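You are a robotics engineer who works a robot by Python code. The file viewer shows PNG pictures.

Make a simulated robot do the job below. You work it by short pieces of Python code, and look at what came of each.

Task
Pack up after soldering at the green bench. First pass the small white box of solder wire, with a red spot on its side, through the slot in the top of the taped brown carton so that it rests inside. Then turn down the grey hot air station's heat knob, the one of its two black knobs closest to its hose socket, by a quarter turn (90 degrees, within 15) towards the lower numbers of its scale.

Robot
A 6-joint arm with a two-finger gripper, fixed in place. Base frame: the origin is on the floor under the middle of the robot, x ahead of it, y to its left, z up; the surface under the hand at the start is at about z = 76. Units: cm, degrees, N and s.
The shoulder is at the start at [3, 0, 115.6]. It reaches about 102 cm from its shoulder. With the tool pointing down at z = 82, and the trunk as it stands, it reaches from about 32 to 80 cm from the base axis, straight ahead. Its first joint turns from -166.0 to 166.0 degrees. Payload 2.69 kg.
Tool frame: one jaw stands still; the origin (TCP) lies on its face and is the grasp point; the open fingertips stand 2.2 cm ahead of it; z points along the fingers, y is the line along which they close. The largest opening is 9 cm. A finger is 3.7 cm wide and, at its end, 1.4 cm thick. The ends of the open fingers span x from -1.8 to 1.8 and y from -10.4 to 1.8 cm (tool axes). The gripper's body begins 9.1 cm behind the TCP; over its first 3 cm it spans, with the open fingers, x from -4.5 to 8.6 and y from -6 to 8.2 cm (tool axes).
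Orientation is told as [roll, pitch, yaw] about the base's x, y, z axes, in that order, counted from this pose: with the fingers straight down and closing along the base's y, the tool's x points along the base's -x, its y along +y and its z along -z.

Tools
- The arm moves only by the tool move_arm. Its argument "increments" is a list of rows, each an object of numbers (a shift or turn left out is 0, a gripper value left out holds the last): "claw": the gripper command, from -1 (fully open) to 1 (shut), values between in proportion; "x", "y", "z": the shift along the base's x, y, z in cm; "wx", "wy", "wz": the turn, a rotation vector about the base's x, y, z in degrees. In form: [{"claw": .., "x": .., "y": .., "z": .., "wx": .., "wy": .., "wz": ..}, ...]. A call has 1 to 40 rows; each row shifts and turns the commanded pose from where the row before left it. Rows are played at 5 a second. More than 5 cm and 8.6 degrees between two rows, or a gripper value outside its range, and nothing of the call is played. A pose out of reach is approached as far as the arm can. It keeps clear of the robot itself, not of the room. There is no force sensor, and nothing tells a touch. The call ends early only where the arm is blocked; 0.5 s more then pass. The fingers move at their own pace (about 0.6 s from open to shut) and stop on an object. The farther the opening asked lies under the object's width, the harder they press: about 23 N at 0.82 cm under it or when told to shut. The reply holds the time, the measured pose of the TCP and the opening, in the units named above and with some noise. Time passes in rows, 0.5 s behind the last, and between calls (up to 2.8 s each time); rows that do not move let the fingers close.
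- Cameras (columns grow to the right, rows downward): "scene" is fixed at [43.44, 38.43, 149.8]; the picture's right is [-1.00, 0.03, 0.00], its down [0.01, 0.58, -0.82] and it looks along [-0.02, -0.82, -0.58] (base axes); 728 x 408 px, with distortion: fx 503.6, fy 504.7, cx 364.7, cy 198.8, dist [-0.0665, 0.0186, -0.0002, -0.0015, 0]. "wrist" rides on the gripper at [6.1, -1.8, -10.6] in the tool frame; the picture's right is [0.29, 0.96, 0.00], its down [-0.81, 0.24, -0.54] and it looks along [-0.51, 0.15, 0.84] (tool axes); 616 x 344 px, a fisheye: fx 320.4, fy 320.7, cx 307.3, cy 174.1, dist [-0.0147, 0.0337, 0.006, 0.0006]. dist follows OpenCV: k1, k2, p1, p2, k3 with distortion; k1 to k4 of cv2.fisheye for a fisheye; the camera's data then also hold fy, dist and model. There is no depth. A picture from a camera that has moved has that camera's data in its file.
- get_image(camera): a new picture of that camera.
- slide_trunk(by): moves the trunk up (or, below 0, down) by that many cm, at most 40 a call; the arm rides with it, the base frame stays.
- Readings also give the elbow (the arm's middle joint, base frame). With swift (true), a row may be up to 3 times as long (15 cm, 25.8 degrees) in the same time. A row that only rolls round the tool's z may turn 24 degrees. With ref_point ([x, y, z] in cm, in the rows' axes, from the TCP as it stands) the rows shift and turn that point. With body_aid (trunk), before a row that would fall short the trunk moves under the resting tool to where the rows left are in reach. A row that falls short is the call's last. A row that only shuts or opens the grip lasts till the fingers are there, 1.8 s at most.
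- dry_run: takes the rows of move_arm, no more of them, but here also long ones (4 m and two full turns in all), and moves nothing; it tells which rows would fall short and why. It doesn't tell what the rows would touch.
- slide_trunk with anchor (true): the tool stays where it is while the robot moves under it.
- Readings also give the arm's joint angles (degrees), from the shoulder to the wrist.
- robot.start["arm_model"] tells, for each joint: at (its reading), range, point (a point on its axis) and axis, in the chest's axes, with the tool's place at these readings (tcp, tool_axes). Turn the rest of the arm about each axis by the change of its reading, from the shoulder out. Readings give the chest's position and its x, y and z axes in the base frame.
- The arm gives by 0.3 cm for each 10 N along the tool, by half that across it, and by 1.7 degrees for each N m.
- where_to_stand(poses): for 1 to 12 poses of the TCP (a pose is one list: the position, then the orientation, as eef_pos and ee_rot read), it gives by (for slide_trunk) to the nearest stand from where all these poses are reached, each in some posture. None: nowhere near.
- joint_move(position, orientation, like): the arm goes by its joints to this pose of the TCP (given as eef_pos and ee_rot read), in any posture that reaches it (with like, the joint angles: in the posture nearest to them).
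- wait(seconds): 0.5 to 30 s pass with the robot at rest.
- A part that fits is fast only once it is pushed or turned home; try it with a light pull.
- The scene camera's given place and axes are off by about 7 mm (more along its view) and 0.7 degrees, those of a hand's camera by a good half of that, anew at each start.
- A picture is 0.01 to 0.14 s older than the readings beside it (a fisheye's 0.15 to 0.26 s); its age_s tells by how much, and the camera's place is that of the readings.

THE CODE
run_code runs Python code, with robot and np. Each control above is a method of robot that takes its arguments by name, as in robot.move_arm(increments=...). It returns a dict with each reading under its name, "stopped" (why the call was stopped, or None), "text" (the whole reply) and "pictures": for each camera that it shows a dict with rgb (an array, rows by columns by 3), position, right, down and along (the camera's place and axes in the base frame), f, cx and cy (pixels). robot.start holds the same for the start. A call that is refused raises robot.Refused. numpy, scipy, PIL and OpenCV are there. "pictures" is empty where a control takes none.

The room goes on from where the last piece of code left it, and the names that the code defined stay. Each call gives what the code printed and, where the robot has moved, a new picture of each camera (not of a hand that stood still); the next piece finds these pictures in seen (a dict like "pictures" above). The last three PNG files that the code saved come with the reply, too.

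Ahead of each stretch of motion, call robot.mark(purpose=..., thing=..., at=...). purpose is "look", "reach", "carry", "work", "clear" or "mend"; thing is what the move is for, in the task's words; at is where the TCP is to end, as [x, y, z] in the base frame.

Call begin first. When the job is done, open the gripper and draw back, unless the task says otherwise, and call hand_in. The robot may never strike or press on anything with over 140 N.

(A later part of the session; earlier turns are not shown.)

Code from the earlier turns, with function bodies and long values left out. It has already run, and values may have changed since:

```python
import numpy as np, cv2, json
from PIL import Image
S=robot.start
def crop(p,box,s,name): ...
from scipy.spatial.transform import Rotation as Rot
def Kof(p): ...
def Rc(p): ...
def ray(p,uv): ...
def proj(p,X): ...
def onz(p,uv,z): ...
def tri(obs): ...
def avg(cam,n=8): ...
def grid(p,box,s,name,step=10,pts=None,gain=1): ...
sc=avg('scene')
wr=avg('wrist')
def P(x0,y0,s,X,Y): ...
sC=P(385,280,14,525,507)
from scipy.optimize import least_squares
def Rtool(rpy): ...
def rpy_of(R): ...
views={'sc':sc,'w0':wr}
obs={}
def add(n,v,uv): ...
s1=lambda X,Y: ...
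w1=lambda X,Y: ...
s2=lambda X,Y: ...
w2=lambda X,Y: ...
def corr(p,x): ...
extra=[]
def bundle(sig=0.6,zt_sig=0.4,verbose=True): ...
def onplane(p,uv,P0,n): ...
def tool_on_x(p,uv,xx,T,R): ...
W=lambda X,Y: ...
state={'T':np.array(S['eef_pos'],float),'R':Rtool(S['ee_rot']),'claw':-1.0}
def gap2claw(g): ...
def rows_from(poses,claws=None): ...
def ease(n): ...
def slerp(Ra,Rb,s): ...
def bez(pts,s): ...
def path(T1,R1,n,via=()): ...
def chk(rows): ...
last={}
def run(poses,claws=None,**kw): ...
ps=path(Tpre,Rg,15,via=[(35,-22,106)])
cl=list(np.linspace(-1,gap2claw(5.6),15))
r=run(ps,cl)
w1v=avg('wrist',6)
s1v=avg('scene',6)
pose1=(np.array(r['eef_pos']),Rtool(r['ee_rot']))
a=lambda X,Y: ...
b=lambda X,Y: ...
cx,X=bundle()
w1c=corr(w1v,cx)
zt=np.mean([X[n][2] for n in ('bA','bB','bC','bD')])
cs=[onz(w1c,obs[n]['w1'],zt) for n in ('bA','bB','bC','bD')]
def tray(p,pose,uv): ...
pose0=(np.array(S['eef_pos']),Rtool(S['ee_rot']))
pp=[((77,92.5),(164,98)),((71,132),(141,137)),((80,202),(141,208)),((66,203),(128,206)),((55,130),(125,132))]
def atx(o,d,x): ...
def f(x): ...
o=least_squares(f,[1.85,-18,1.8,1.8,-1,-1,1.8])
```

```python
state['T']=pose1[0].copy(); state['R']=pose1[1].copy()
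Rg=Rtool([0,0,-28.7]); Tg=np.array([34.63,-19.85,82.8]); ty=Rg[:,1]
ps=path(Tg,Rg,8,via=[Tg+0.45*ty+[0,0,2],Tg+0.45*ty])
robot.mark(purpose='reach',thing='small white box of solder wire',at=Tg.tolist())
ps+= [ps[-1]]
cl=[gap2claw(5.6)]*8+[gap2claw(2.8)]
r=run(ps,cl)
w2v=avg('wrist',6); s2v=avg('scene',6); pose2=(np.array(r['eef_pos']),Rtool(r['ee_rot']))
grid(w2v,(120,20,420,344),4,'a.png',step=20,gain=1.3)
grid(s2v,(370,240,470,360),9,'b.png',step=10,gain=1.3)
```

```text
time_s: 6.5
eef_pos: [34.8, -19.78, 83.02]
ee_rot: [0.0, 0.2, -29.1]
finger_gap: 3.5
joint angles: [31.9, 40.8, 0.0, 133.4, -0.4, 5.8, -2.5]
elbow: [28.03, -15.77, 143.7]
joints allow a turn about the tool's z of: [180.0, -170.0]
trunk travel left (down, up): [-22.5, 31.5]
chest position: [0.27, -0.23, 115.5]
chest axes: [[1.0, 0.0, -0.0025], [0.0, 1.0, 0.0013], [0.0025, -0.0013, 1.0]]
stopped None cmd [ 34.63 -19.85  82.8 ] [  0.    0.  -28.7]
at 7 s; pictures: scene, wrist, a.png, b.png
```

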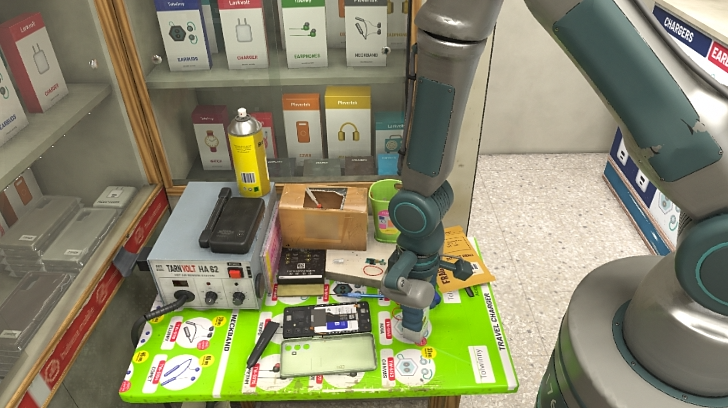

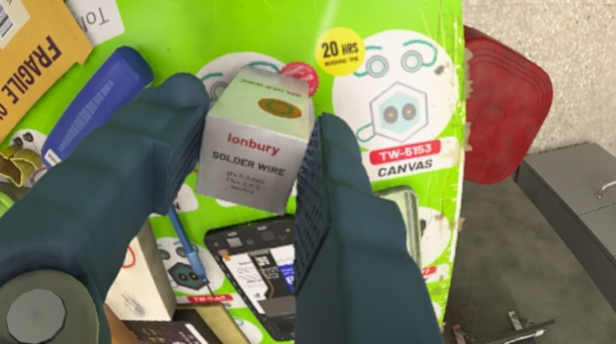

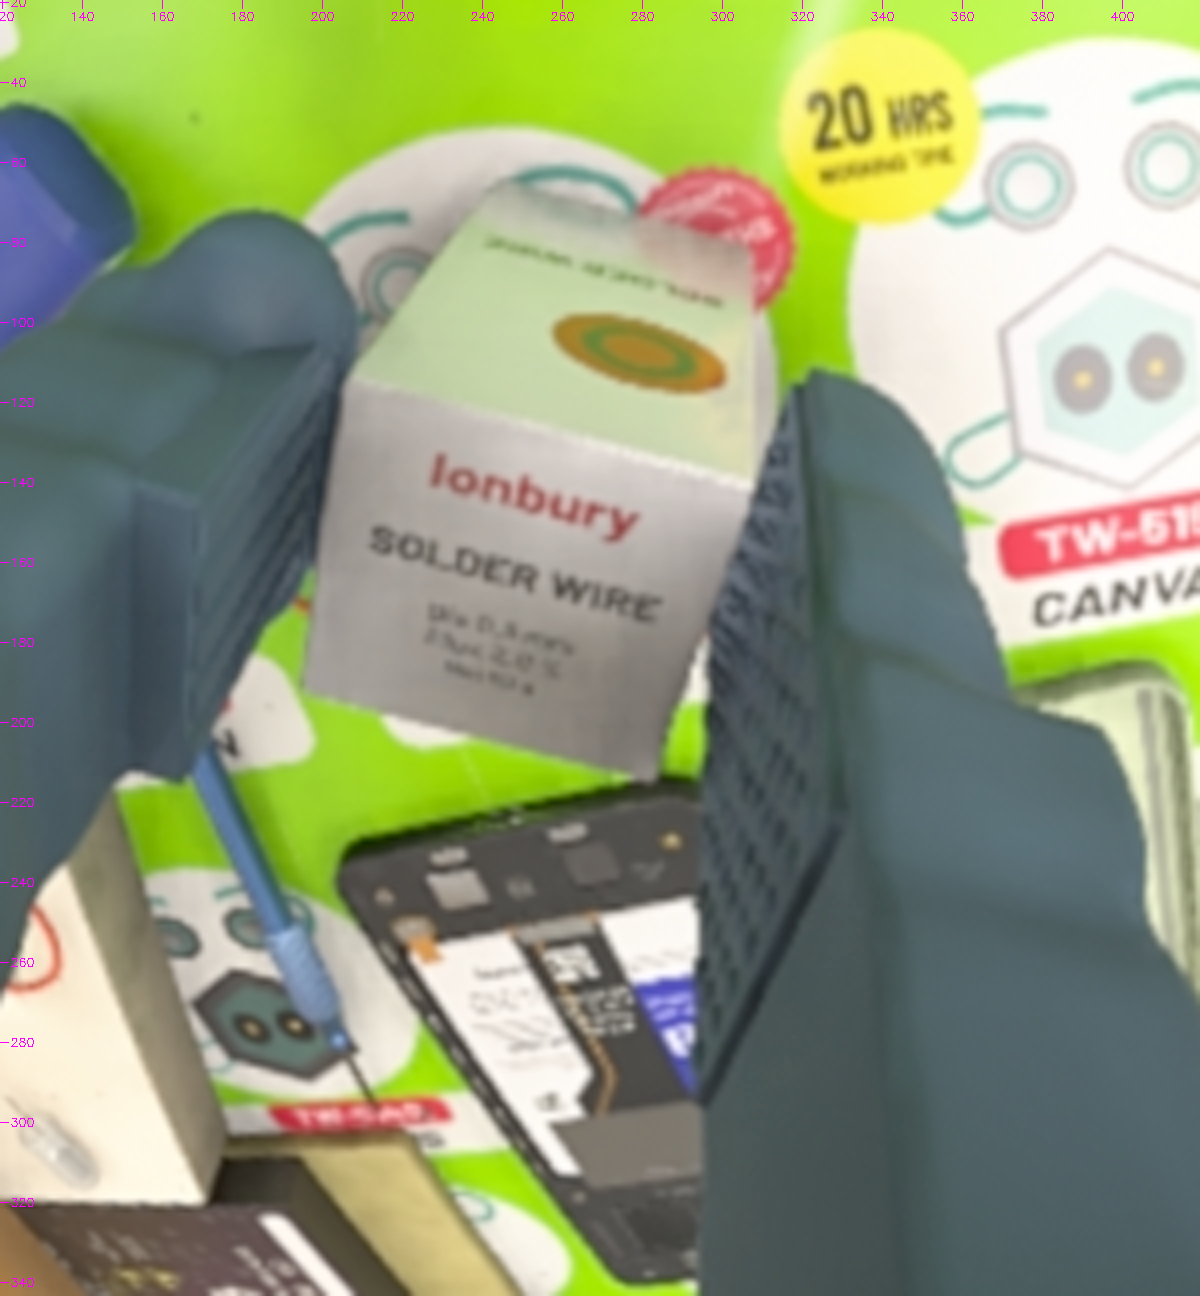

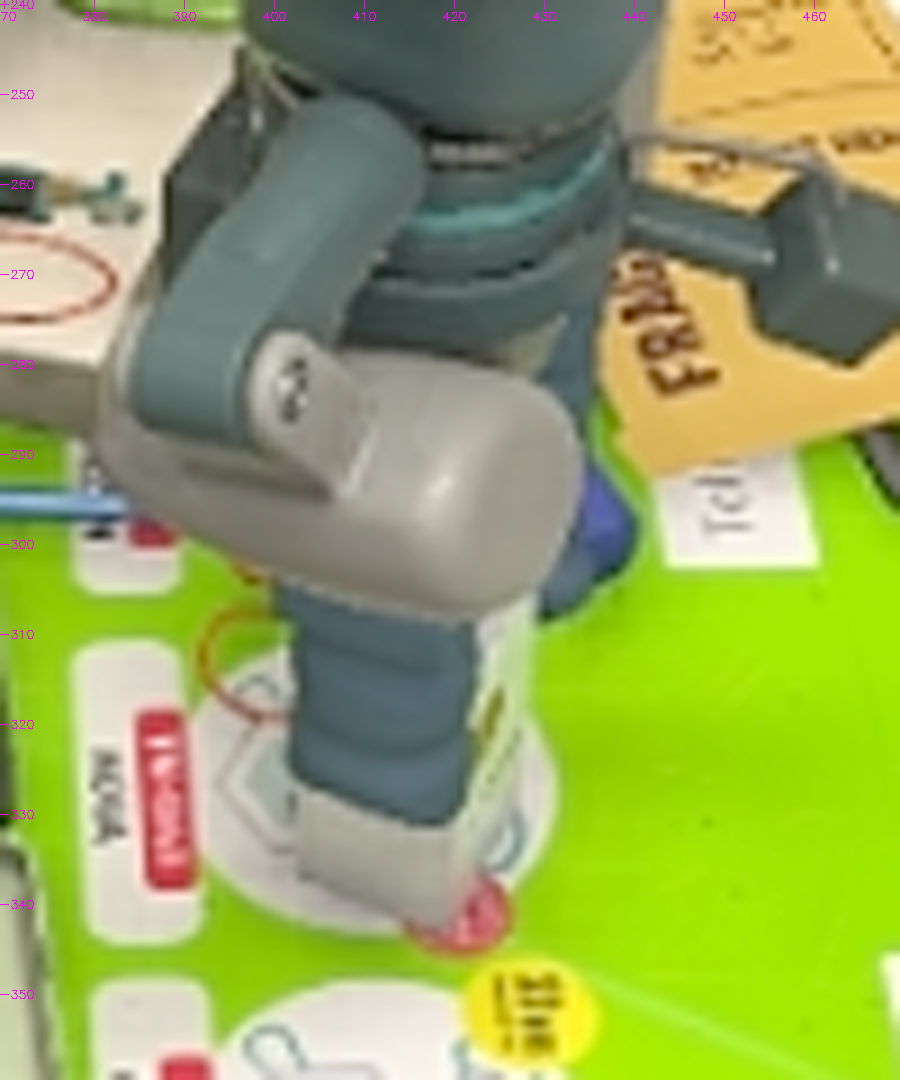

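```python
views['w2']=w2v
a=lambda X,Y:P(120,20,4,X,Y)
add('t_o1','w2',a(1083,379)); add('t_o2','w2',a(1156,367)); add('t_y','w2',a(881,126))
add('t_r1','w2',a(1029,186)); add('t_r2','w2',a(1168,166)); add('t_r1','w1',b(487,356)); add('t_r2','w1',b(706,322))
add('t_hx1','w2',a(1110,248)); add('t_hx1','w1',b(618,450)); add('t_hx2','w2',a(1002,331)); add('t_hx2','w1',b(452,587))
add('t_l5','w2',(124.5,31.5)) if False else None
add('gold','w2',a(672,841)); add('gold','w1',W(700,391)); add('gold','w0',w1(577,566))
def bundle2(sig=0.6,verbose=True,x0=None):
    names=[n for n in obs if len(obs[n])>1]; wv=[v for v in views if views[v]['model']=='fisheye']
    X0=np.array([tri([(views[v],uv) for v,uv in obs[n].items()])[0] for n in names]); k=13+6*len(wv)
    def cams(x):
        cs={}
        for v,p in views.items():
            y=x[:13].copy()
            if v in wv: j=13+6*wv.index(v); y[6:12]+=x[j:j+6]
            cs[v]=corr(p,y)
        return cs
    def res(x):
        cs=cams(x); X=x[k:].reshape(-1,3); r=[]
        for v in views:
            idx=[i for i,n in enumerate(names) if v in obs[n]]
            if idx: r.append(((proj(cs[v],X[idx]).reshape(-1,2)-np.array([obs[names[i]][v] for i in idx]))/sig).ravel())
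        r.append(x[:6]/np.array([.4,.4,.7,.45,.45,.45])); r.append(x[6:12]/np.array([.25,.25,.35,.28,.28,.28]))
        r.append(x[13:k]/np.tile([.1,.1,.1,.15,.15,.15],len(wv)))
        r.append([(x[12]-76)/.4]); r.append([(X[i,2]-x[12])/.05 for i,n in enumerate(names) if n.startswith('t_')])
        for f in extra: r.append(f(x,cs))
        return np.concatenate(r)
    o=least_squares(res,np.r_[np.zeros(12),76,np.zeros(k-13),X0.ravel()],loss='soft_l1',f_scale=1.5)
    X=dict(zip(names,o.x[k:].reshape(-1,3))); cs=cams(o.x)
    print('cam',o.x[:13],'cost',o.cost); print(o.x[13:k].reshape(-1,6))
    if verbose:
        for n in names:
            if verbose is True or any(n.startswith(s) for s in verbose): print(n,X[n],{v:np.round(proj(cs[v],X[n])-uv,1).tolist() for v,uv in obs[n].items()})
    return o.x[:13],X,cs
cx,X,C=bundle2(verbose=('b','s_','c_','red','tip','gold','t_r','t_o'))
# camera in tool frame
def wcam(T,R,cx):
    Rt=Rc(wr)@pose0[1]; p=dict(wr); p['position']=T+R@CAMPOS; p['right'],p['down'],p['along']=CAMR@R.T
    return corr(p,cx)
poses=[pose0,pose1,pose2]; ws=[wr,w1v,w2v]
for (T_,R_),w_ in zip(poses,ws): print(R_.T@(w_['position']-T_),(Rc(w_)@R_).ravel().round(4))
CAMPOS=np.array([6.1,-1.8,-10.6]); CAMR=Rot.from_matrix(np.mean([Rc(w_)@R_ for (T_,R_),w_ in zip(poses,ws)],0)).as_matrix()
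ct=wcam(np.zeros(3),np.eye(3),cx)
bo={'B':a(352,378),'C':a(752,487),'D':a(656,783),'A':a(303,692),'Bb':a(497,181),'Cb':a(752,243)}
def boxpts(x):
    Rb=Rot.from_rotvec(np.radians(x[3:6])).as_matrix(); wx,wy,h=x[6:9]
    L={'B':(wx/2,-wy,0),'C':(wx/2,0,0),'D':(-wx/2,0,0),'A':(-wx/2,-wy,0),'Bb':(wx/2,-wy,h),'Cb':(wx/2,0,h),'Db':(-wx/2,0,h),'Ab':(-wx/2,-wy,h)}
    return {k:x[:3]+Rb@np.array(v) for k,v in L.items()}
def f(x):
    B=boxpts(x); return np.r_[np.concatenate([proj(ct,B[k])-bo[k] for k in bo]),(x[7]-3.57)/.04,(x[8]-7.25)/.1,x[3]/2,x[4]/2]
o=least_squares(f,[0,0,-.5,0,0,0,3.4,3.57,7.3]); print(o.x,o.fun); boxx=o.x
```

```text
cam [-0.36 -0.02  0.11  0.37  0.39 -0.2   0.08 -0.09  0.09  0.03 -0.25  0.09 76.25] cost 12.563585171470157
[[ 0.03 -0.   -0.04  0.01 -0.08 -0.03]
 [-0.05 -0.02  0.03  0.    0.04  0.05]
 [ 0.03  0.    0.02 -0.   -0.03  0.01]]
t_o1 [ 36.   -14.93  76.24] {'sc': [0.1, -0.1], 'w0': [0.1, -0.0], 'w1': [0.0, -0.0], 'w2': [-0.0, 0.1]}
t_o2 [ 36.01 -13.8   76.24] {'sc': [0.2, 0.1], 'w0': [0.1, 0.0], 'w1': [-0.1, -0.1], 'w2': [0.0, 0.1]}
c_bl [ 59.71 -52.88  88.57] {'sc': [0.1, 0.1], 'w0': [-0.1, 0.1]}
c_br [ 41.74 -50.35  88.84] {'sc': [0.0, 0.0], 'w0': [-0.0, 0.0]}
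c_fr [ 42.12 -41.67  88.87] {'sc': [0.2, 0.1], 'w0': [-0.1, 0.1]}
c_fl [ 59.97 -43.91  88.96] {'sc': [-0.3, -0.3], 'w0': [0.2, -0.3]}
s_fl [ 54.9  -43.89  88.81] {'sc': [0.4, 0.3], 'w0': [-0.2, 0.3]}
s_br [ 46.03 -50.32  89.05] {'sc': [-0.6, -0.3], 'w0': [0.2, -0.3]}
s_fr [ 47.04 -42.53  89.18] {'sc': [-0.7, -0.3], 'w0': [0.2, -0.4]}
red [ 52.01 -48.07  86.1 ] {'sc': [0.4, 0.3], 'w0': [-0.2, 0.3]}
s_k [ 48.82 -49.28  88.91] {'sc': [0.1, 0.1], 'w0': [-0.0, 0.1]}
s_k2 [ 46.71 -47.5   88.91] {'sc': [-0.5, -0.3], 'w0': [0.2, -0.3]}
tip [ 54.72 -49.92  89.22] {'sc': [0.5, 0.4], 'w0': [-0.2, 0.3]}
bA [ 34.45 -24.09  83.59] {'sc': [0.2, -0.5], 'w0': [-0.4, 0.4], 'w1': [0.2, -0.2]}
bB [ 31.41 -22.4   83.58] {'sc': [-0.2, 0.1], 'w0': [0.3, -0.5], 'w1': [-0.0, 0.1]}
bD [ 36.08 -20.88  83.58] {'sc': [-0.4, -0.3], 'w1': [0.1, -0.1]}
bC [ 33.16 -19.31  83.5 ] {'w1': [-0.0, 0.0], 'sc': [0.0, 0.0]}
t_r1 [ 33.   -15.36  76.25] {'w2': [0.0, -0.0], 'w1': [-0.0, 0.0]}
t_r2 [ 33.   -13.35  76.25] {'w2': [-0.0, -0.0], 'w1': [0.0, 0.1]}
gold [ 42.79 -22.73  76.84] {'w2': [0.2, -0.1], 'w1': [-0.3, 0.1], 'w0': [0.1, 0.1]}
[  6.11  -1.88 -10.54] [ 0.29  0.96 -0.   -0.81  0.24 -0.54 -0.51  0.16  0.84]
[  6.05  -1.77 -10.63] [ 0.29  0.96 -0.   -0.81  0.24 -0.54 -0.51  0.16  0.84]
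[  6.23  -1.93 -10.45] [ 0.29  0.96  0.   -0.81  0.24 -0.54 -0.51  0.15  0.84]
[-0.19 -0.25 -0.7   0.18  0.31  0.15  3.41  3.57  7.25] [-0.71  0.4   0.8  -0.4  -0.65 -0.53  0.42  0.34  0.38 -0.65 -0.22  0.89 -0.04  0.05  0.09  0.16]
at 7 s; pictures: none, as the robot has not moved
```

```python
def plane_line(pa,ua,pb,ub):
    na=np.cross(ray(pa,ua[0]),ray(pa,ua[1])); out=[]
    for u in ub: out.append(onplane(pb,u,pa['position'],na))
    return np.array(out)
scc=C['sc']; wrc=C['w0']
grid(wr,(120,0,260,344),4,'a.png',step=20,gain=1.3)
grid(sc,(130,90,440,215),4,'b.png',step=20,gain=1.2)
print('rail',plane_line(wrc,[W(470,30),W(408,520)],scc,[(170,186.5),(277,184),(365,181.5)]))
print('post',plane_line(wrc,[W(465,20),W(0,155)],scc,[(405,170),(406,100)]))
print('can top',tri([(scc,(242,110)),(wrc,W(420,770))]))
print('can base',onz(scc,(255,196.5),88.8),onz(wrc,W(490,508),88.8))
```

```text
rail [[ 86.29 -56.27  86.12]
 [ 61.88 -56.06  86.39]
 [ 42.05 -55.83  86.78]]
post [[ 33.25 -54.91  90.24]
 [ 33.59 -55.9  106.41]]
can top (array([ 65.26, -48.85, 108.  ]), [array([0.5, 0.9]), array([-0.7,  1.2])])
can base [ 65.27 -47.94  88.8 ] [ 63.31 -49.56  88.8 ]
at 7 s; pictures: a.png, b.png
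```

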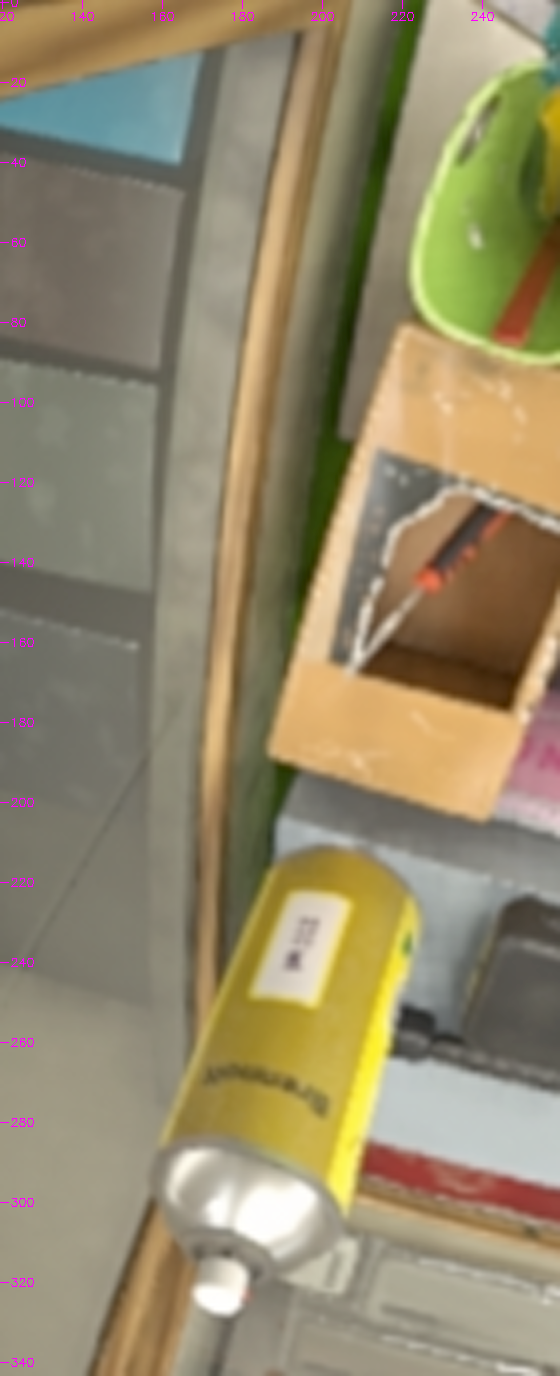

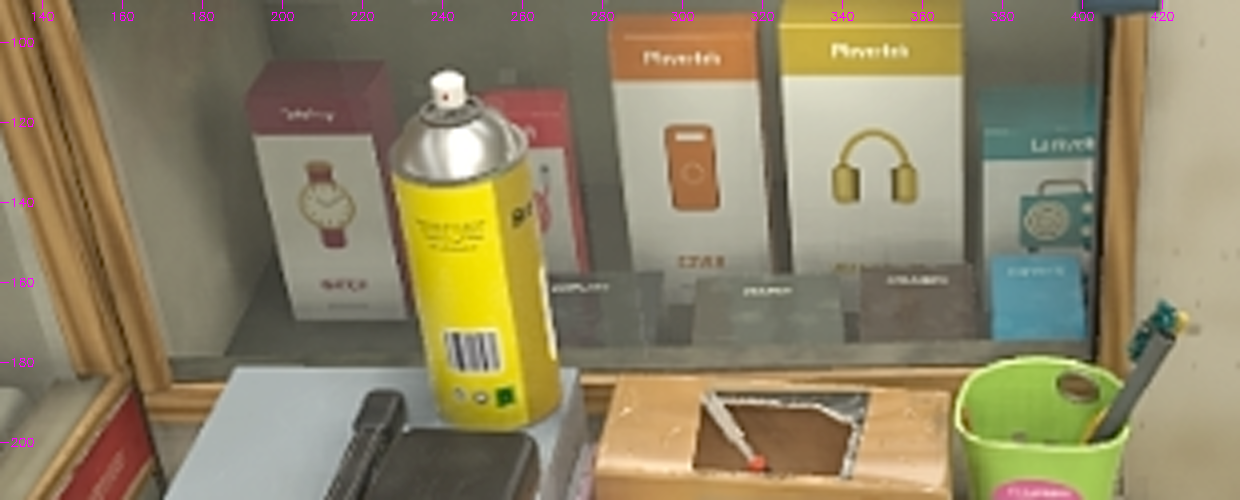

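```python
import math
def sim(th,mu_f,mu_c=0.7,edge_z=1.9,marg=0.3,lowfix=True,v0=0.0):
    # plane (u,z); slot edge at (0,0) top, lid 0.35 thick; floor at -10.1
    t=math.radians(th); az=np.array([-math.sin(t),-math.cos(t)]); ay=np.array([math.cos(t),-math.sin(t)])
    w,h=3.57,7.25
    E=np.array([0,-0.35]); TCP=E+ay*(w+marg)-az*edge_z
    c=TCP-ay*w/2+az*(-0.7+h/2); x,z=c; a=-t; vx,vz=az*v0; om=0
    I=(w*w+h*h)/12; k=6e4;cd=150;dt=5e-5
    tipf=TCP+az*2.1; pts=[(0,0,mu_c),(0,-.35,mu_c)]+([(tipf[0],tipf[1],mu_f)] if lowfix else [])
    worst=-9;anch={}
    for it in range(int(.6/dt)):
        ca,sa=math.cos(a),math.sin(a);Fx=0;Fz=-981;M=0
        def contact(key,px,pz,nx,nz,pen,mu):
            nonlocal Fx,Fz,M
            rx,rz=px-x,pz-z;ux,uz=vx-om*rz,vz+om*rx
            N=max(0,k*pen-cd*(ux*nx+uz*nz));vt=-ux*nz+uz*nx
            s=anch.get(key,0)+vt*dt;f=-k*s-cd*vt
            if abs(f)>mu*N: f=math.copysign(mu*N,f); s=-f/k
            new[key]=s;fx,fz=N*nx-f*nz,N*nz+f*nx;Fx+=fx;Fz+=fz;M+=rx*fz-rz*fx
        new={}
        for j,(px,pz,mu) in enumerate(pts):
            lx=(px-x)*ca+(pz-z)*sa;lz=-(px-x)*sa+(pz-z)*ca
            if abs(lx)<w/2 and abs(lz)<h/2:
                if w/2-abs(lx)<h/2-abs(lz): s=-math.copysign(1,lx);contact(j,px,pz,s*ca,s*sa,w/2-abs(lx),mu)
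                else: s=-math.copysign(1,lz);contact(j,px,pz,-s*sa,s*ca,h/2-abs(lz),mu)
        cor=[]
        for j,(lx,lz) in enumerate([(w/2,h/2),(w/2,-h/2),(-w/2,-h/2),(-w/2,h/2)]):
            px,pz=x+lx*ca-lz*sa,z+lx*sa+lz*ca;cor.append((px,pz))
            if pz<-10.1: contact(10+j,px,pz,0,1,-10.1-pz,mu_c)
            if px<-4.7: contact(20+j,px,pz,1,0,-4.7-px,mu_c)
        anch=new
        if it%40==0:
            for s in np.linspace(0,1,12):
                px=cor[0][0]*s+cor[1][0]*(1-s);pz=cor[0][1]*s+cor[1][1]*(1-s)
                ax=(px-2.33)*.68+(pz+2.85)*-.73;off=(px-2.33)*.73+(pz+2.85)*.68
                if abs(off)<.6 and ax>-1: worst=max(worst,3.55-(4.53-.342*ax-.63*math.sqrt(1-(off/.6)**2)))
        vx+=Fx*dt;vz+=Fz*dt;om+=M/I*dt;x+=vx*dt;z+=vz*dt;a+=om*dt
    return round(worst,2),round(x,1),round(z,1),round(math.degrees(a))
for th in (15,22,30,38,45):
    print(th,[sim(th,m) for m in (0.7,1.0,1.5)],'free',sim(th,1,lowfix=False))
```

```text
15 [(np.float64(0.2), np.float64(-0.2), np.float64(-6.1), 17), (np.float64(0.2), np.float64(-1.2), np.float64(-6.1), 34), (np.float64(0.26), np.float64(1.5), np.float64(-6.5), 0)] free (np.float64(0.48), np.float64(0.3), np.float64(-6.5), 0)
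22 [(np.float64(0.11), np.float64(0.6), np.float64(-6.5), -1), (np.float64(0.1), np.float64(-1.3), np.float64(-6.1), 32), (np.float64(0.2), np.float64(1.3), np.float64(-6.5), 0)] free (np.float64(0.54), np.float64(-0.2), np.float64(-6.5), 0)
30 [(np.float64(-0.0), np.float64(0.3), np.float64(-6.4), -2), (np.float64(0.04), np.float64(0.3), np.float64(-6.4), 2), (np.float64(0.31), np.float64(2.0), np.float64(-6.3), 8)] free (np.float64(2.82), np.float64(4.9), np.float64(-8.3), -90)
38 [(np.float64(-0.1), np.float64(-0.1), np.float64(-6.5), 0), (np.float64(-0.09), np.float64(0.9), np.float64(-3.9), -15), (np.float64(-0.06), np.float64(1.0), np.float64(-3.5), -15)] free (np.float64(2.63), np.float64(4.7), np.float64(-8.3), -90)
45 [(np.float64(-0.2), np.float64(0.5), np.float64(-3.8), -22), (np.float64(-0.17), np.float64(0.6), np.float64(-3.6), -22), (np.float64(-0.19), np.float64(0.7), np.float64(-3.4), -22)] free (np.float64(2.35), np.float64(4.1), np.float64(-8.3), -90)
at 7 s; pictures: none, as the robot has not moved
```

```python
Z=np.array([0,0,1.])
def cframe(yaw): 
    t=np.radians(yaw); return np.array([-np.cos(t),np.sin(t),0]),np.array([-np.sin(t),-np.cos(t),0])
O=np.array([54.9,-43.89,88.85]); U,V=cframe(7.5); th=np.radians(28)
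ay=U*np.cos(th)-Z*np.sin(th); az=-U*np.sin(th)-Z*np.cos(th); Rins=np.c_[V,ay,az]
Tfin=O-0.35*Z+ay*4.12-az*1.9+V*2.15; Tpi=Tfin-az*8.8
print(Tfin,Tpi,rpy_of(Rins))
n=25; T0=state['T'].copy(); R_0=state['R'].copy()
ss=ease(n); sr=np.r_[0,0,ease(n-2)]
ps=[(bez([T0,T0+[0,0,16],(42,-36,101),Tpi],s),slerp(R_0,Rins,q)) for s,q in zip(ss,sr)]
BP=np.array(list(boxpts(boxx).values()))
for T_,R_ in ps[::2]:
    Bw=T_+BP@R_.T; print(T_,'box low',Bw[Bw[:,2].argmin()],'cam',T_+R_@[8.6,-2,-11],'hous',T_+R_@[4.5,8.2,-9.1])
rows=rows_from(ps+[(Tpi+az*s,Rins) for s in (3,6,8.8)]); print(chk(rows)); print(robot.dry_run(increments=rows)['text'])
```

```text
[ 50.13 -45.43  88.24] [ 46.03 -44.89  96.01] [-28.    0.   82.5]
[ 34.63 -19.85  82.99] box low [ 36.13 -20.98  76.43] cam [ 26.13 -17.48  93.99] hous [ 34.62 -10.5   92.09]
[ 34.66 -19.91  84.43] box low [ 36.17 -21.04  77.88] cam [ 26.12 -17.58  95.42] hous [ 34.55 -10.53  93.51]
[ 34.82 -20.27  87.01] box low [ 33.37 -20.01  80.45] cam [ 26.03 -18.34  97.87] hous [ 33.98 -10.76  95.91]
[ 35.29 -21.3   90.18] box low [ 33.96 -21.47  83.59] cam [ 26.1  -20.19 100.82] hous [ 33.   -11.69  98.7 ]
[ 36.2  -23.29  93.33] box low [ 35.12 -24.02  86.72] cam [ 26.64 -23.42 103.7 ] hous [ 31.89 -13.88 101.27]
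[ 37.56 -26.28  95.91] box low [ 36.93 -27.62  89.35] cam [ 27.89 -27.99 106.04] hous [ 30.94 -17.66 103.13]
[ 39.27 -30.02  97.61] box low [ 39.27 -31.88  91.14] cam [ 29.9  -33.46 107.58] hous [ 30.41 -22.9  104.02]
[ 41.1  -34.04  98.34] box low [ 41.86 -36.25  92.03] cam [ 32.49 -39.11 108.29] hous [ 30.45 -29.03 103.98]
[ 42.82 -37.82  98.24] box low [ 44.34 -40.16  92.12] cam [ 35.27 -44.21 108.3 ] hous [ 31.06 -35.2  103.25]
[ 44.24 -40.93  97.63] box low [ 46.42 -43.23  91.69] cam [ 37.85 -48.22 107.88] hous [ 32.02 -40.58 102.21]
[ 45.25 -43.16  96.85] box low [ 47.93 -45.32  91.07] cam [ 39.86 -50.96 107.3 ] hous [ 33.02 -44.61 101.19]
[ 45.84 -44.47  96.24] box low [ 48.82 -46.49  90.56] cam [ 41.12 -52.49 106.84] hous [ 33.76 -47.04 100.46]
[ 46.03 -44.89  96.01] box low [ 49.57 -43.49  90.35] cam [ 41.54 -52.97 106.66] hous [ 34.03 -47.85 100.2 ]
(np.float64(2.9999999999999987), np.float64(7.746525269999318))
would fall short: row 23, 26 (row 23: joint 6 at its end (1 is at the shoulder); short by 0.7 cm and 3.0 degrees; another posture of the arm reaches the last pose; with body_aid the robot looks for a place from which the rows are in reach)
at 7 s; pictures: scene, wrist
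```

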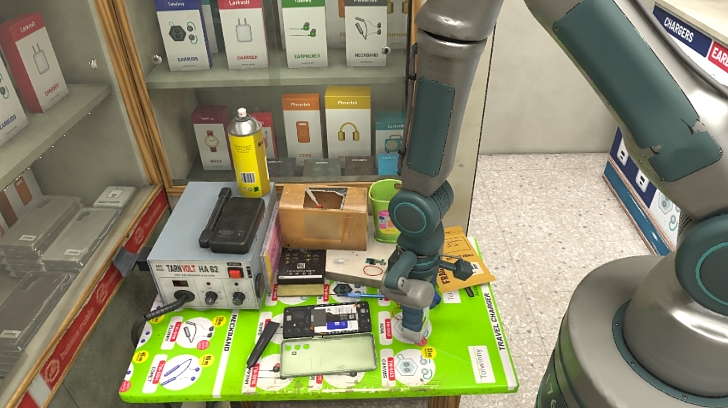

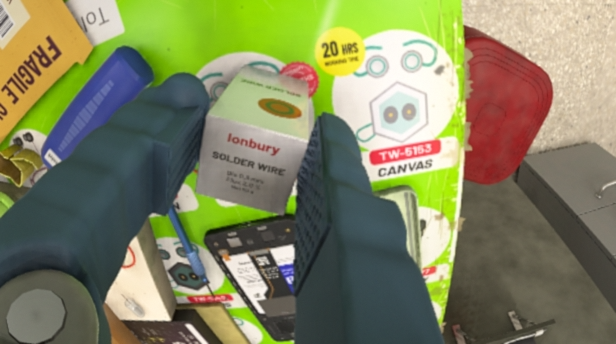

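```python
AM=S['arm_model']; q0=np.array(AM['at']); PT=np.array(AM['point']); AX=np.array(AM['axis']); RG=np.array(AM['range'])
CH=np.array([0.27,-0.2,115.55]); CA=np.array(S['chest axes']).T
def fk(q,dz=0,full=False):
    Rm=np.eye(3);t=np.zeros(3);pts=[]
    for i in range(7):
        pts.append(Rm@PT[i]+t)
        if i==2: continue
        Ri=Rot.from_rotvec(np.radians(q[i]-q0[i])*AX[i]/np.linalg.norm(AX[i])).as_matrix()
        t=t+Rm@(PT[i]-Ri@PT[i]);Rm=Rm@Ri
    c=CH+[0,0,dz]; T=CA@(Rm@np.array(AM['tcp'])+t)+c; R=CA@Rm@np.array(AM['tool_axes']).T
    return (T,R,np.array(pts)@CA.T+c) if full else (T,R)
J=[0,1,3,4,5,6]
def ik(T,R,qs,dz=0):
    def f(y):
        q=np.zeros(7);q[J]=y;T1,R1=fk(q,dz);return np.r_[T1-T,Rot.from_matrix(R1@R.T).as_rotvec()*30]
    o=least_squares(f,np.array(qs)[J],method='lm');q=np.zeros(7);q[J]=o.x;return q,np.linalg.norm(o.fun)
qn=np.array(last['joint angles']); print(fk(qn)[0],rpy_of(fk(qn)[1]))
for dz in (0,-8,-15,-22):
    q=qn.copy(); print('dz',dz); 
    for i,(T_,R_) in enumerate(ps+[(Tfin,Rins)]):
        q,e=ik(T_,R_,q,dz)
        if i%6==0 or i==25: print('  ',q.round(0),round(e,2))
```

```text
[ 34.65 -19.67  83.09] [ -0.04  -0.   -29.03]
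dz 0
   [ 32.  41.   0. 133.  -0.   6.  -3.] 0.0
   [ 33.  30.   0. 135.  -7.  12.  -9.] 0.0
   [ 40.  23.   0. 128.   2.  14. -64.] 0.0
   [  50.   32.    0.  113.   45.   19. -156.] 0.0
   [  54.   39.    0.  105.   52.   25. -182.] 0.0
   [  51.   50.    0.   98.   60.   22. -188.] 0.0
dz -8
   [ 32.  28.   0. 135.  -0.  17.  -3.] 0.0
   [ 33.  18.   0. 134.  -4.  25. -13.] 0.0
   [ 40.  13.   0. 125.   1.  27. -63.] 0.0
   [  50.   24.    0.  111.   30.   27. -140.] 0.0
   [  54.   31.    0.  103.   40.   32. -168.] 0.0
   [  51.   41.    0.   99.   47.   26. -173.] 0.0
dz -15
   [ 32.  18.   0. 134.  -0.  28.  -3.] 0.0
   [ 33.   9.   0. 131.  -3.  37. -14.] 0.0
   [ 40.   7.   0. 121.   1.  38. -63.] 0.0
   [  50.   19.    0.  107.   23.   36. -131.] 0.0
   [  54.   26.    0.  100.   33.   39. -159.] 0.0
   [  51.   35.    0.   97.   37.   32. -163.] 0.0
dz -22
   [ 32.   9.   0. 131.  -0.  40.  -3.] 0.0
   [ 33.   2.   0. 126.  -2.  48. -15.] 0.0
   [ 40.   3.   0. 114.   1.  48. -63.] 0.0
   [  50.   15.    0.  101.   19.   45. -126.] 0.0
   [  54.   21.    0.   95.   28.   47. -152.] 0.0
   [  51.   30.    0.   94.   31.   39. -154.] 0.0
at 7 s; pictures: none, as the robot has not moved
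```

```python
for z in (76.25,76.6,77): print(z,onz(scc,(163.5,307),z),onz(scc,(258,309),z))
for z in (88.5,89,89.5): print(z,onz(scc,(147,259),z),onz(scc,(250.5,260.5),z))
pl=onz(scc,(163.5,307),76.6); pr=onz(scc,(258,309),76.6); e=(pl-pr)/np.linalg.norm(pl-pr); N=np.cross(Z,e); print('normal',N)
for n_,uv in [('knob base',(211,295.7)),('knob2 base',(238.3,296.5)),('socket',(184,295.5)),('led',(208,283.2)),('switch',(235,272))]: print(n_,onplane(scc,uv,pl,N))
for L in (1.5,2,2.5): print(L,onplane(scc,(209.7,300.3),pl+N*L,N),onplane(scc,(237.3,301.3),pl+N*L,N))
K=onplane(scc,(211,295.7),pl,N)
def knobR(al,phi,N=N):
    # lean al from the axis, towards direction phi (0 up, + towards the robot)
    a,p=np.radians(al),np.radians(phi); side=-np.cross(N,Z); rad=Z*np.cos(p)+side*np.sin(p)
    z=-(N*np.cos(a)+rad*np.sin(a)); x=rad*np.cos(a)-N*np.sin(a); return np.c_[x,np.cross(z,x),z]
for dz in (-15,-22):
  for al in (25,40):
    q=np.array([10,50,0,50,60,80,-100.])
    for phi in (55,45,20,0,-20,-35,-45):
        R_=knobR(al,phi); q_,e_=ik(K+N*2.8,R_,q,dz); 
        if e_<.05:q=q_
        print(dz,al,phi,q_.round(0),round(e_,2))
```

```text
76.25 [ 82.01 -29.02  76.25] [ 63.39 -28.17  76.25]
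76.6 [ 81.83 -28.7   76.6 ] [ 63.29 -27.85  76.6 ]
77 [ 81.63 -28.34  77.  ] [ 63.19 -27.49  77.  ]
88.5 [ 82.14 -29.42  88.5 ] [ 63.15 -28.59  88.5 ]
89 [ 81.82 -28.86  89.  ] [ 63.   -28.04  89.  ]
89.5 [ 81.51 -28.31  89.5 ] [ 62.84 -27.5   89.5 ]
normal [ 0.05  1.   -0.  ]
knob base [ 71.79 -28.24  80.04]
knob2 base [ 66.58 -28.    79.96]
socket [ 77.01 -28.48  79.94]
led [ 71.71 -28.24  83.35]
switch [ 66.18 -27.99  86.32]
1.5 [ 71.63 -26.73  80.4 ] [ 66.45 -26.5   80.28]
2 [ 71.41 -26.22  80.94] [ 66.27 -25.99  80.82]
2.5 [ 71.19 -25.71  81.49] [ 66.09 -25.48  81.37]
-15 25 55 [   3.   64.    0.   84.   79.  -67. -156.] 0.0
-15 25 45 [   3.   63.    0.   82.   85.  -65. -169.] 0.0
-15 25 20 [   3.   65.    0.   73.  100.  -67. -205.] 0.0
-15 25 0 [   3.   69.    0.   63.  109.  -73. -232.] 0.0
-15 25 -20 [   3.   75.    0.   49.  114.  -84. -257.] 0.0
-15 25 -35 [   3.   82.    0.   35.  115.  -93. -277.] 0.0
-15 25 -45 [   3.   91.    0.   19.  113. -100. -293.] 0.0
-15 40 55 [   7.   57.    0.   95.   66.  -53. -146.] 0.0
-15 40 45 [   7.   56.    0.   92.   76.  -49. -164.] 0.0
-15 40 20 [   6.   58.    0.   79.  106.  -51. -210.] 0.0
-15 40 0 [   6.   64.    0.   64.  122.  -65. -241.] 0.0
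-15 40 -20 [   6.   74.    0.   43.  129.  -83. -266.] 0.0
-15 40 -35 [   5.   90.    0.   12.  127. -102. -290.] 0.66
-15 40 -45 [   5.   91.    0.   12.  124. -105. -297.] 2.44
-22 25 55 [   3.   56.    0.   87.  441.  -66. -521.] 0.0
-22 25 45 [   3.   56.    0.   84.  447.  -65. -535.] 0.0
-22 25 20 [   3.   58.    0.   75.  462.  -67. -570.] 0.0
-22 25 0 [   3.   62.    0.   65.  470.  -75. -596.] 0.0
-22 25 -20 [   3.   68.    0.   52.  474.  -85. -621.] 0.0
-22 25 -35 [   3.   75.    0.   41.  474.  -94. -639.] 0.0
-22 25 -45 [   3.   80.    0.   31.  473. -100. -652.] 0.0
-22 40 55 [   7.   49.    0.   97.  430.  -51. -513.] 0.0
-22 40 45 [   7.   48.    0.   93.  441.  -48. -531.] 0.0
-22 40 20 [   6.   51.    0.   80.  470.  -53. -577.] 0.0
-22 40 0 [   6.   58.    0.   65.  484.  -68. -606.] 0.0
-22 40 -20 [   6.   68.    0.   44.  489.  -86. -630.] 0.0
-22 40 -35 [   6.   85.    0.   12.  486. -105. -654.] 0.34
-22 40 -45 [   5.   86.    0.   12.  483. -108. -662.] 2.02
at 7 s; pictures: none, as the robot has not moved
```

```python
# radius of the trunk from its outline in the scene picture
for uv in [(561,335),(552,370),(540,400),(575,295),(600,266)]:
    d=ray(scc,uv);o=scc['position'];t=-(o[:2]@d[:2])/(d[:2]@d[:2]);p=o+t*d;print(uv,'min radius',np.linalg.norm(p[:2]).round(1),'z',p[2].round(1))
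print('bench corner',onz(scc,(518,386),76.25),onz(scc,(474,237),76.25),onz(scc,(120,392),76.25))
def insR(thd,yaw=7.5):
    U,V=cframe(yaw);t=np.radians(thd);return np.c_[V,U*np.cos(t)-Z*np.sin(t),-U*np.sin(t)-Z*np.cos(t)]
for thd in (28,24,20,16):
    for up in (0.5,2):
        Th=Tpi+[0.6*(28-thd)/8,0,up]; print(thd,up,ik(Th,insR(thd),[54,39,0,105,52,25,-182],0)[0].round(0))
```

```text
(561, 335) min radius 16.6 z 90.3
(552, 370) min radius 16.1 z 82.0
(540, 400) min radius 16.3 z 73.6
(575, 295) min radius 16.6 z 98.8
(600, 266) min radius 14.9 z 104.7
bench corner [17.7  -9.85 76.25] [ 17.59 -48.26  76.25] [ 83.83 -10.28  76.25]
28 0.5 [  54.   38.    0.  105.   51.   26. -181.]
28 2 [  54.   37.    0.  105.   49.   27. -178.]
24 0.5 [  52.   39.    0.  102.   39.   27. -168.]
24 2 [  52.   37.    0.  102.   37.   28. -166.]
20 0.5 [  51.   39.    0.   99.   29.   29. -157.]
20 2 [  51.   38.    0.   99.   27.   31. -156.]
16 0.5 [  50.   40.    0.   96.   20.   33. -148.]
16 2 [  50.   39.    0.   96.   19.   34. -147.]
at 7 s; pictures: none, as the robot has not moved
```

```python
Th=Tpi+[0.5,0,0.7]; Rh=insR(22)
n=24; ss=ease(n); sr=np.r_[0,0,ease(n-2)]
ps=[(bez([T0,T0+[0,0,16],(42,-36,101),Th],s),slerp(R_0,Rh,q)) for s,q in zip(ss,sr)]
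rows=rows_from(ps); print(chk(rows)); d=robot.dry_run(increments=rows); print(d['text'])
print((Th+BP@Rh.T)[:,2].min())
if 'every row' in d['text']:
    robot.mark(purpose='carry',thing='small white box of solder wire',at=Tfin.tolist())
    r=run(ps)
    r=robot.slide_trunk(by=-21,anchor=True); print(r['text']); last.clear(); last.update(r)
    w3v=avg('wrist',6); s3v=avg('scene',8); pose3=(np.array(r['eef_pos']),Rtool(r['ee_rot']))
    Image.fromarray(cv2.resize(w3v['rgb'],None,fx=2.4,fy=2.4,interpolation=cv2.INTER_CUBIC)).save('a.png')
    grid(s3v,(270,80,430,230),7,'b.png',step=10,gain=1.3)
```

```text
(np.float64(2.376407315249201), np.float64(8.014848509183187))
every row is in reach
90.73252741100262
time_s: 11.5
eef_pos: [46.6, -44.9, 96.78]
ee_rot: [-22.1, 0.0, 82.1]
finger_gap: 3.5
joint angles: [51.5, 38.1, 0.0, 101.6, 33.6, 27.7, -161.8]
elbow: [20.56, -21.82, 144.88]
joints allow a turn about the tool's z of: [330.0, -10.0]
trunk travel left (down, up): [-22.5, 31.5]
chest position: [0.33, -0.33, 115.66]
chest axes: [[1.0, 0.0, -0.0023], [0.0, 1.0, 0.0025], [0.0023, -0.0025, 1.0]]
stopped None cmd [ 46.53 -44.89  96.71] [-22.    0.   82.5]
time_s: 15.1
eef_pos: [46.57, -45.0, 96.74]
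ee_rot: [-21.9, 0.2, 82.4]
finger_gap: 3.5
joint angles: [51.5, 23.2, 0.0, 90.3, 19.3, 51.7, -144.1]
elbow: [15.23, -15.36, 130.73]
trunk travel left (down, up): [-1.5, 52.5]
chest position: [0.2, -0.09, 94.78]
chest axes: [[1.0, 0.0, -0.0021], [0.0, 1.0, 0.0021], [0.0021, -0.0021, 1.0]]
at 15 s; pictures: scene, wrist, a.png, b.png
```

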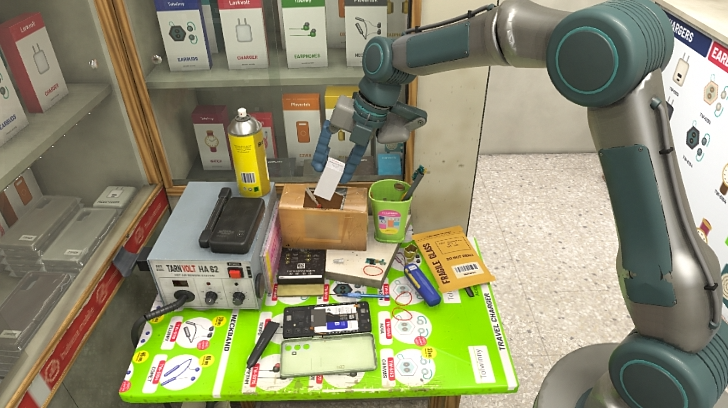

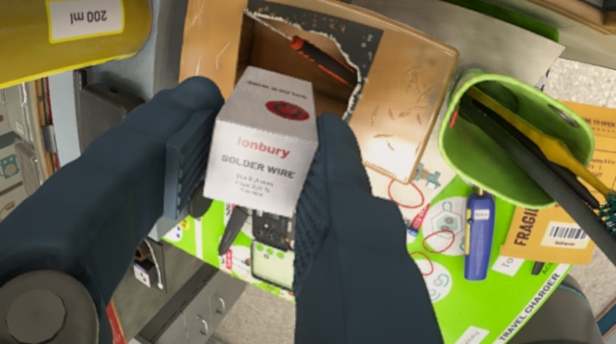

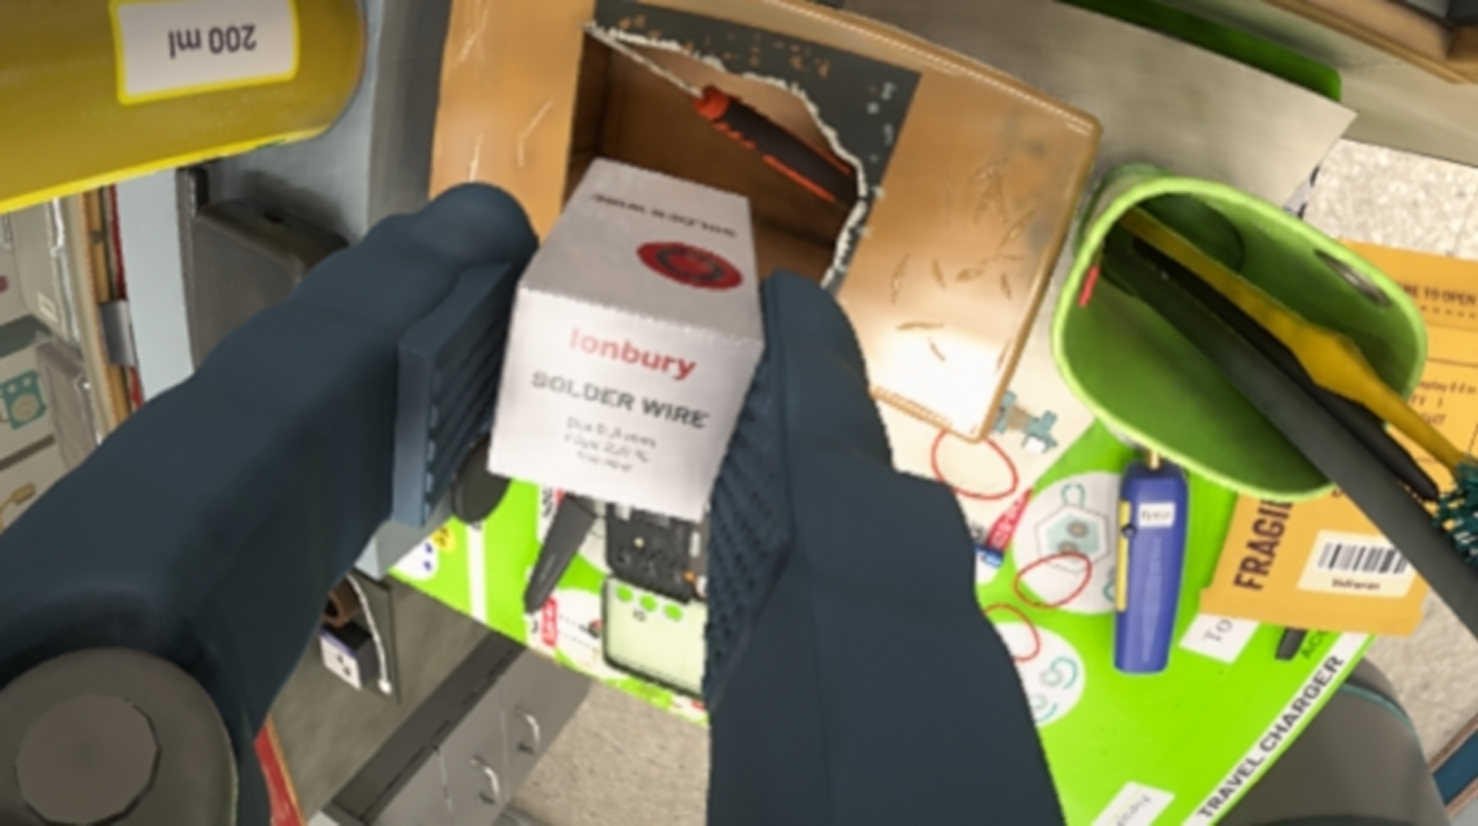

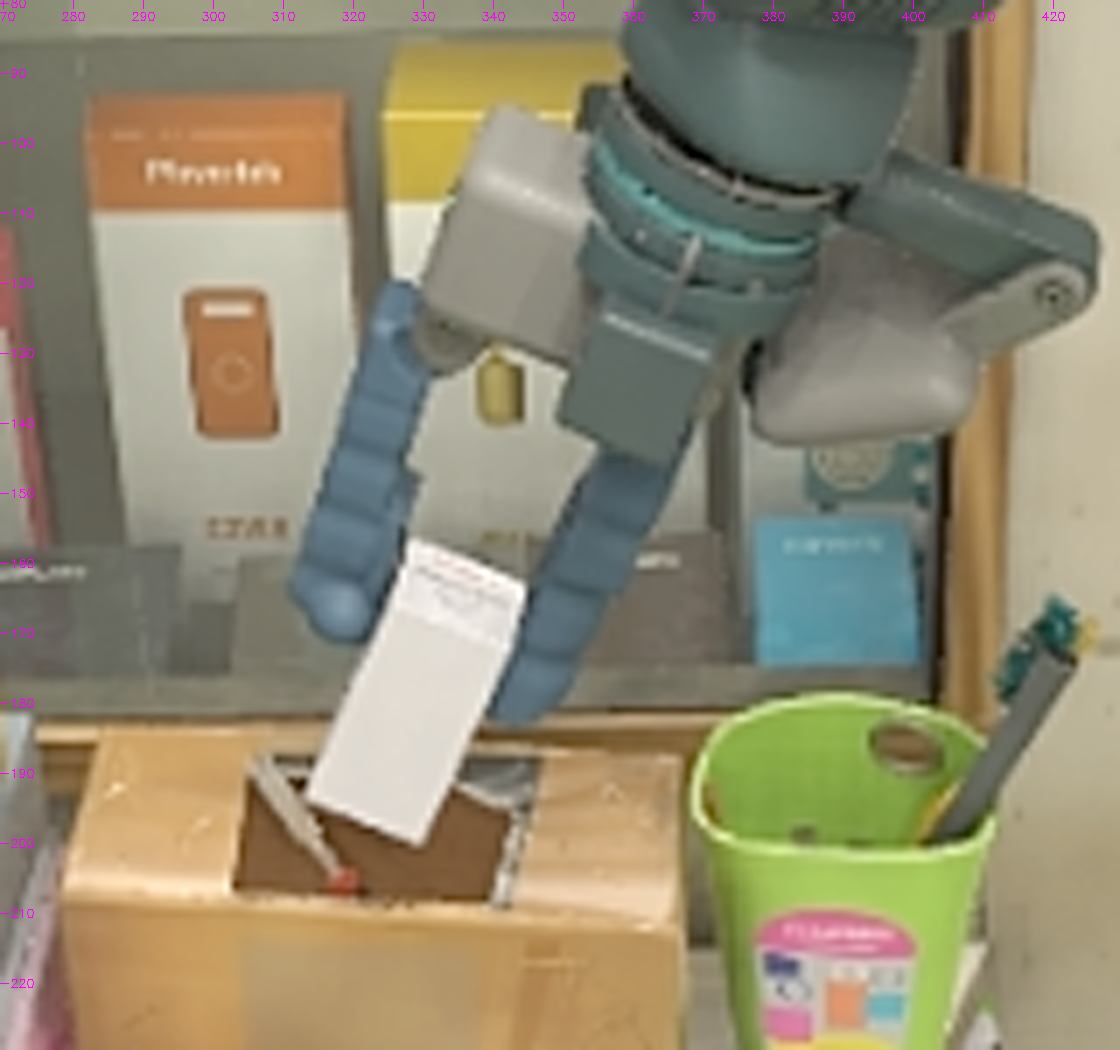

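```python
grid(w3v,(220,0,400,130),7,'a.png',gain=1.5)
grid(w3v,(190,55,340,225),7,'b.png',gain=1.2)
grid(w3v,(350,20,480,200),6,'c.png')
```

```text
at 15 s; pictures: a.png, b.png, c.png
```

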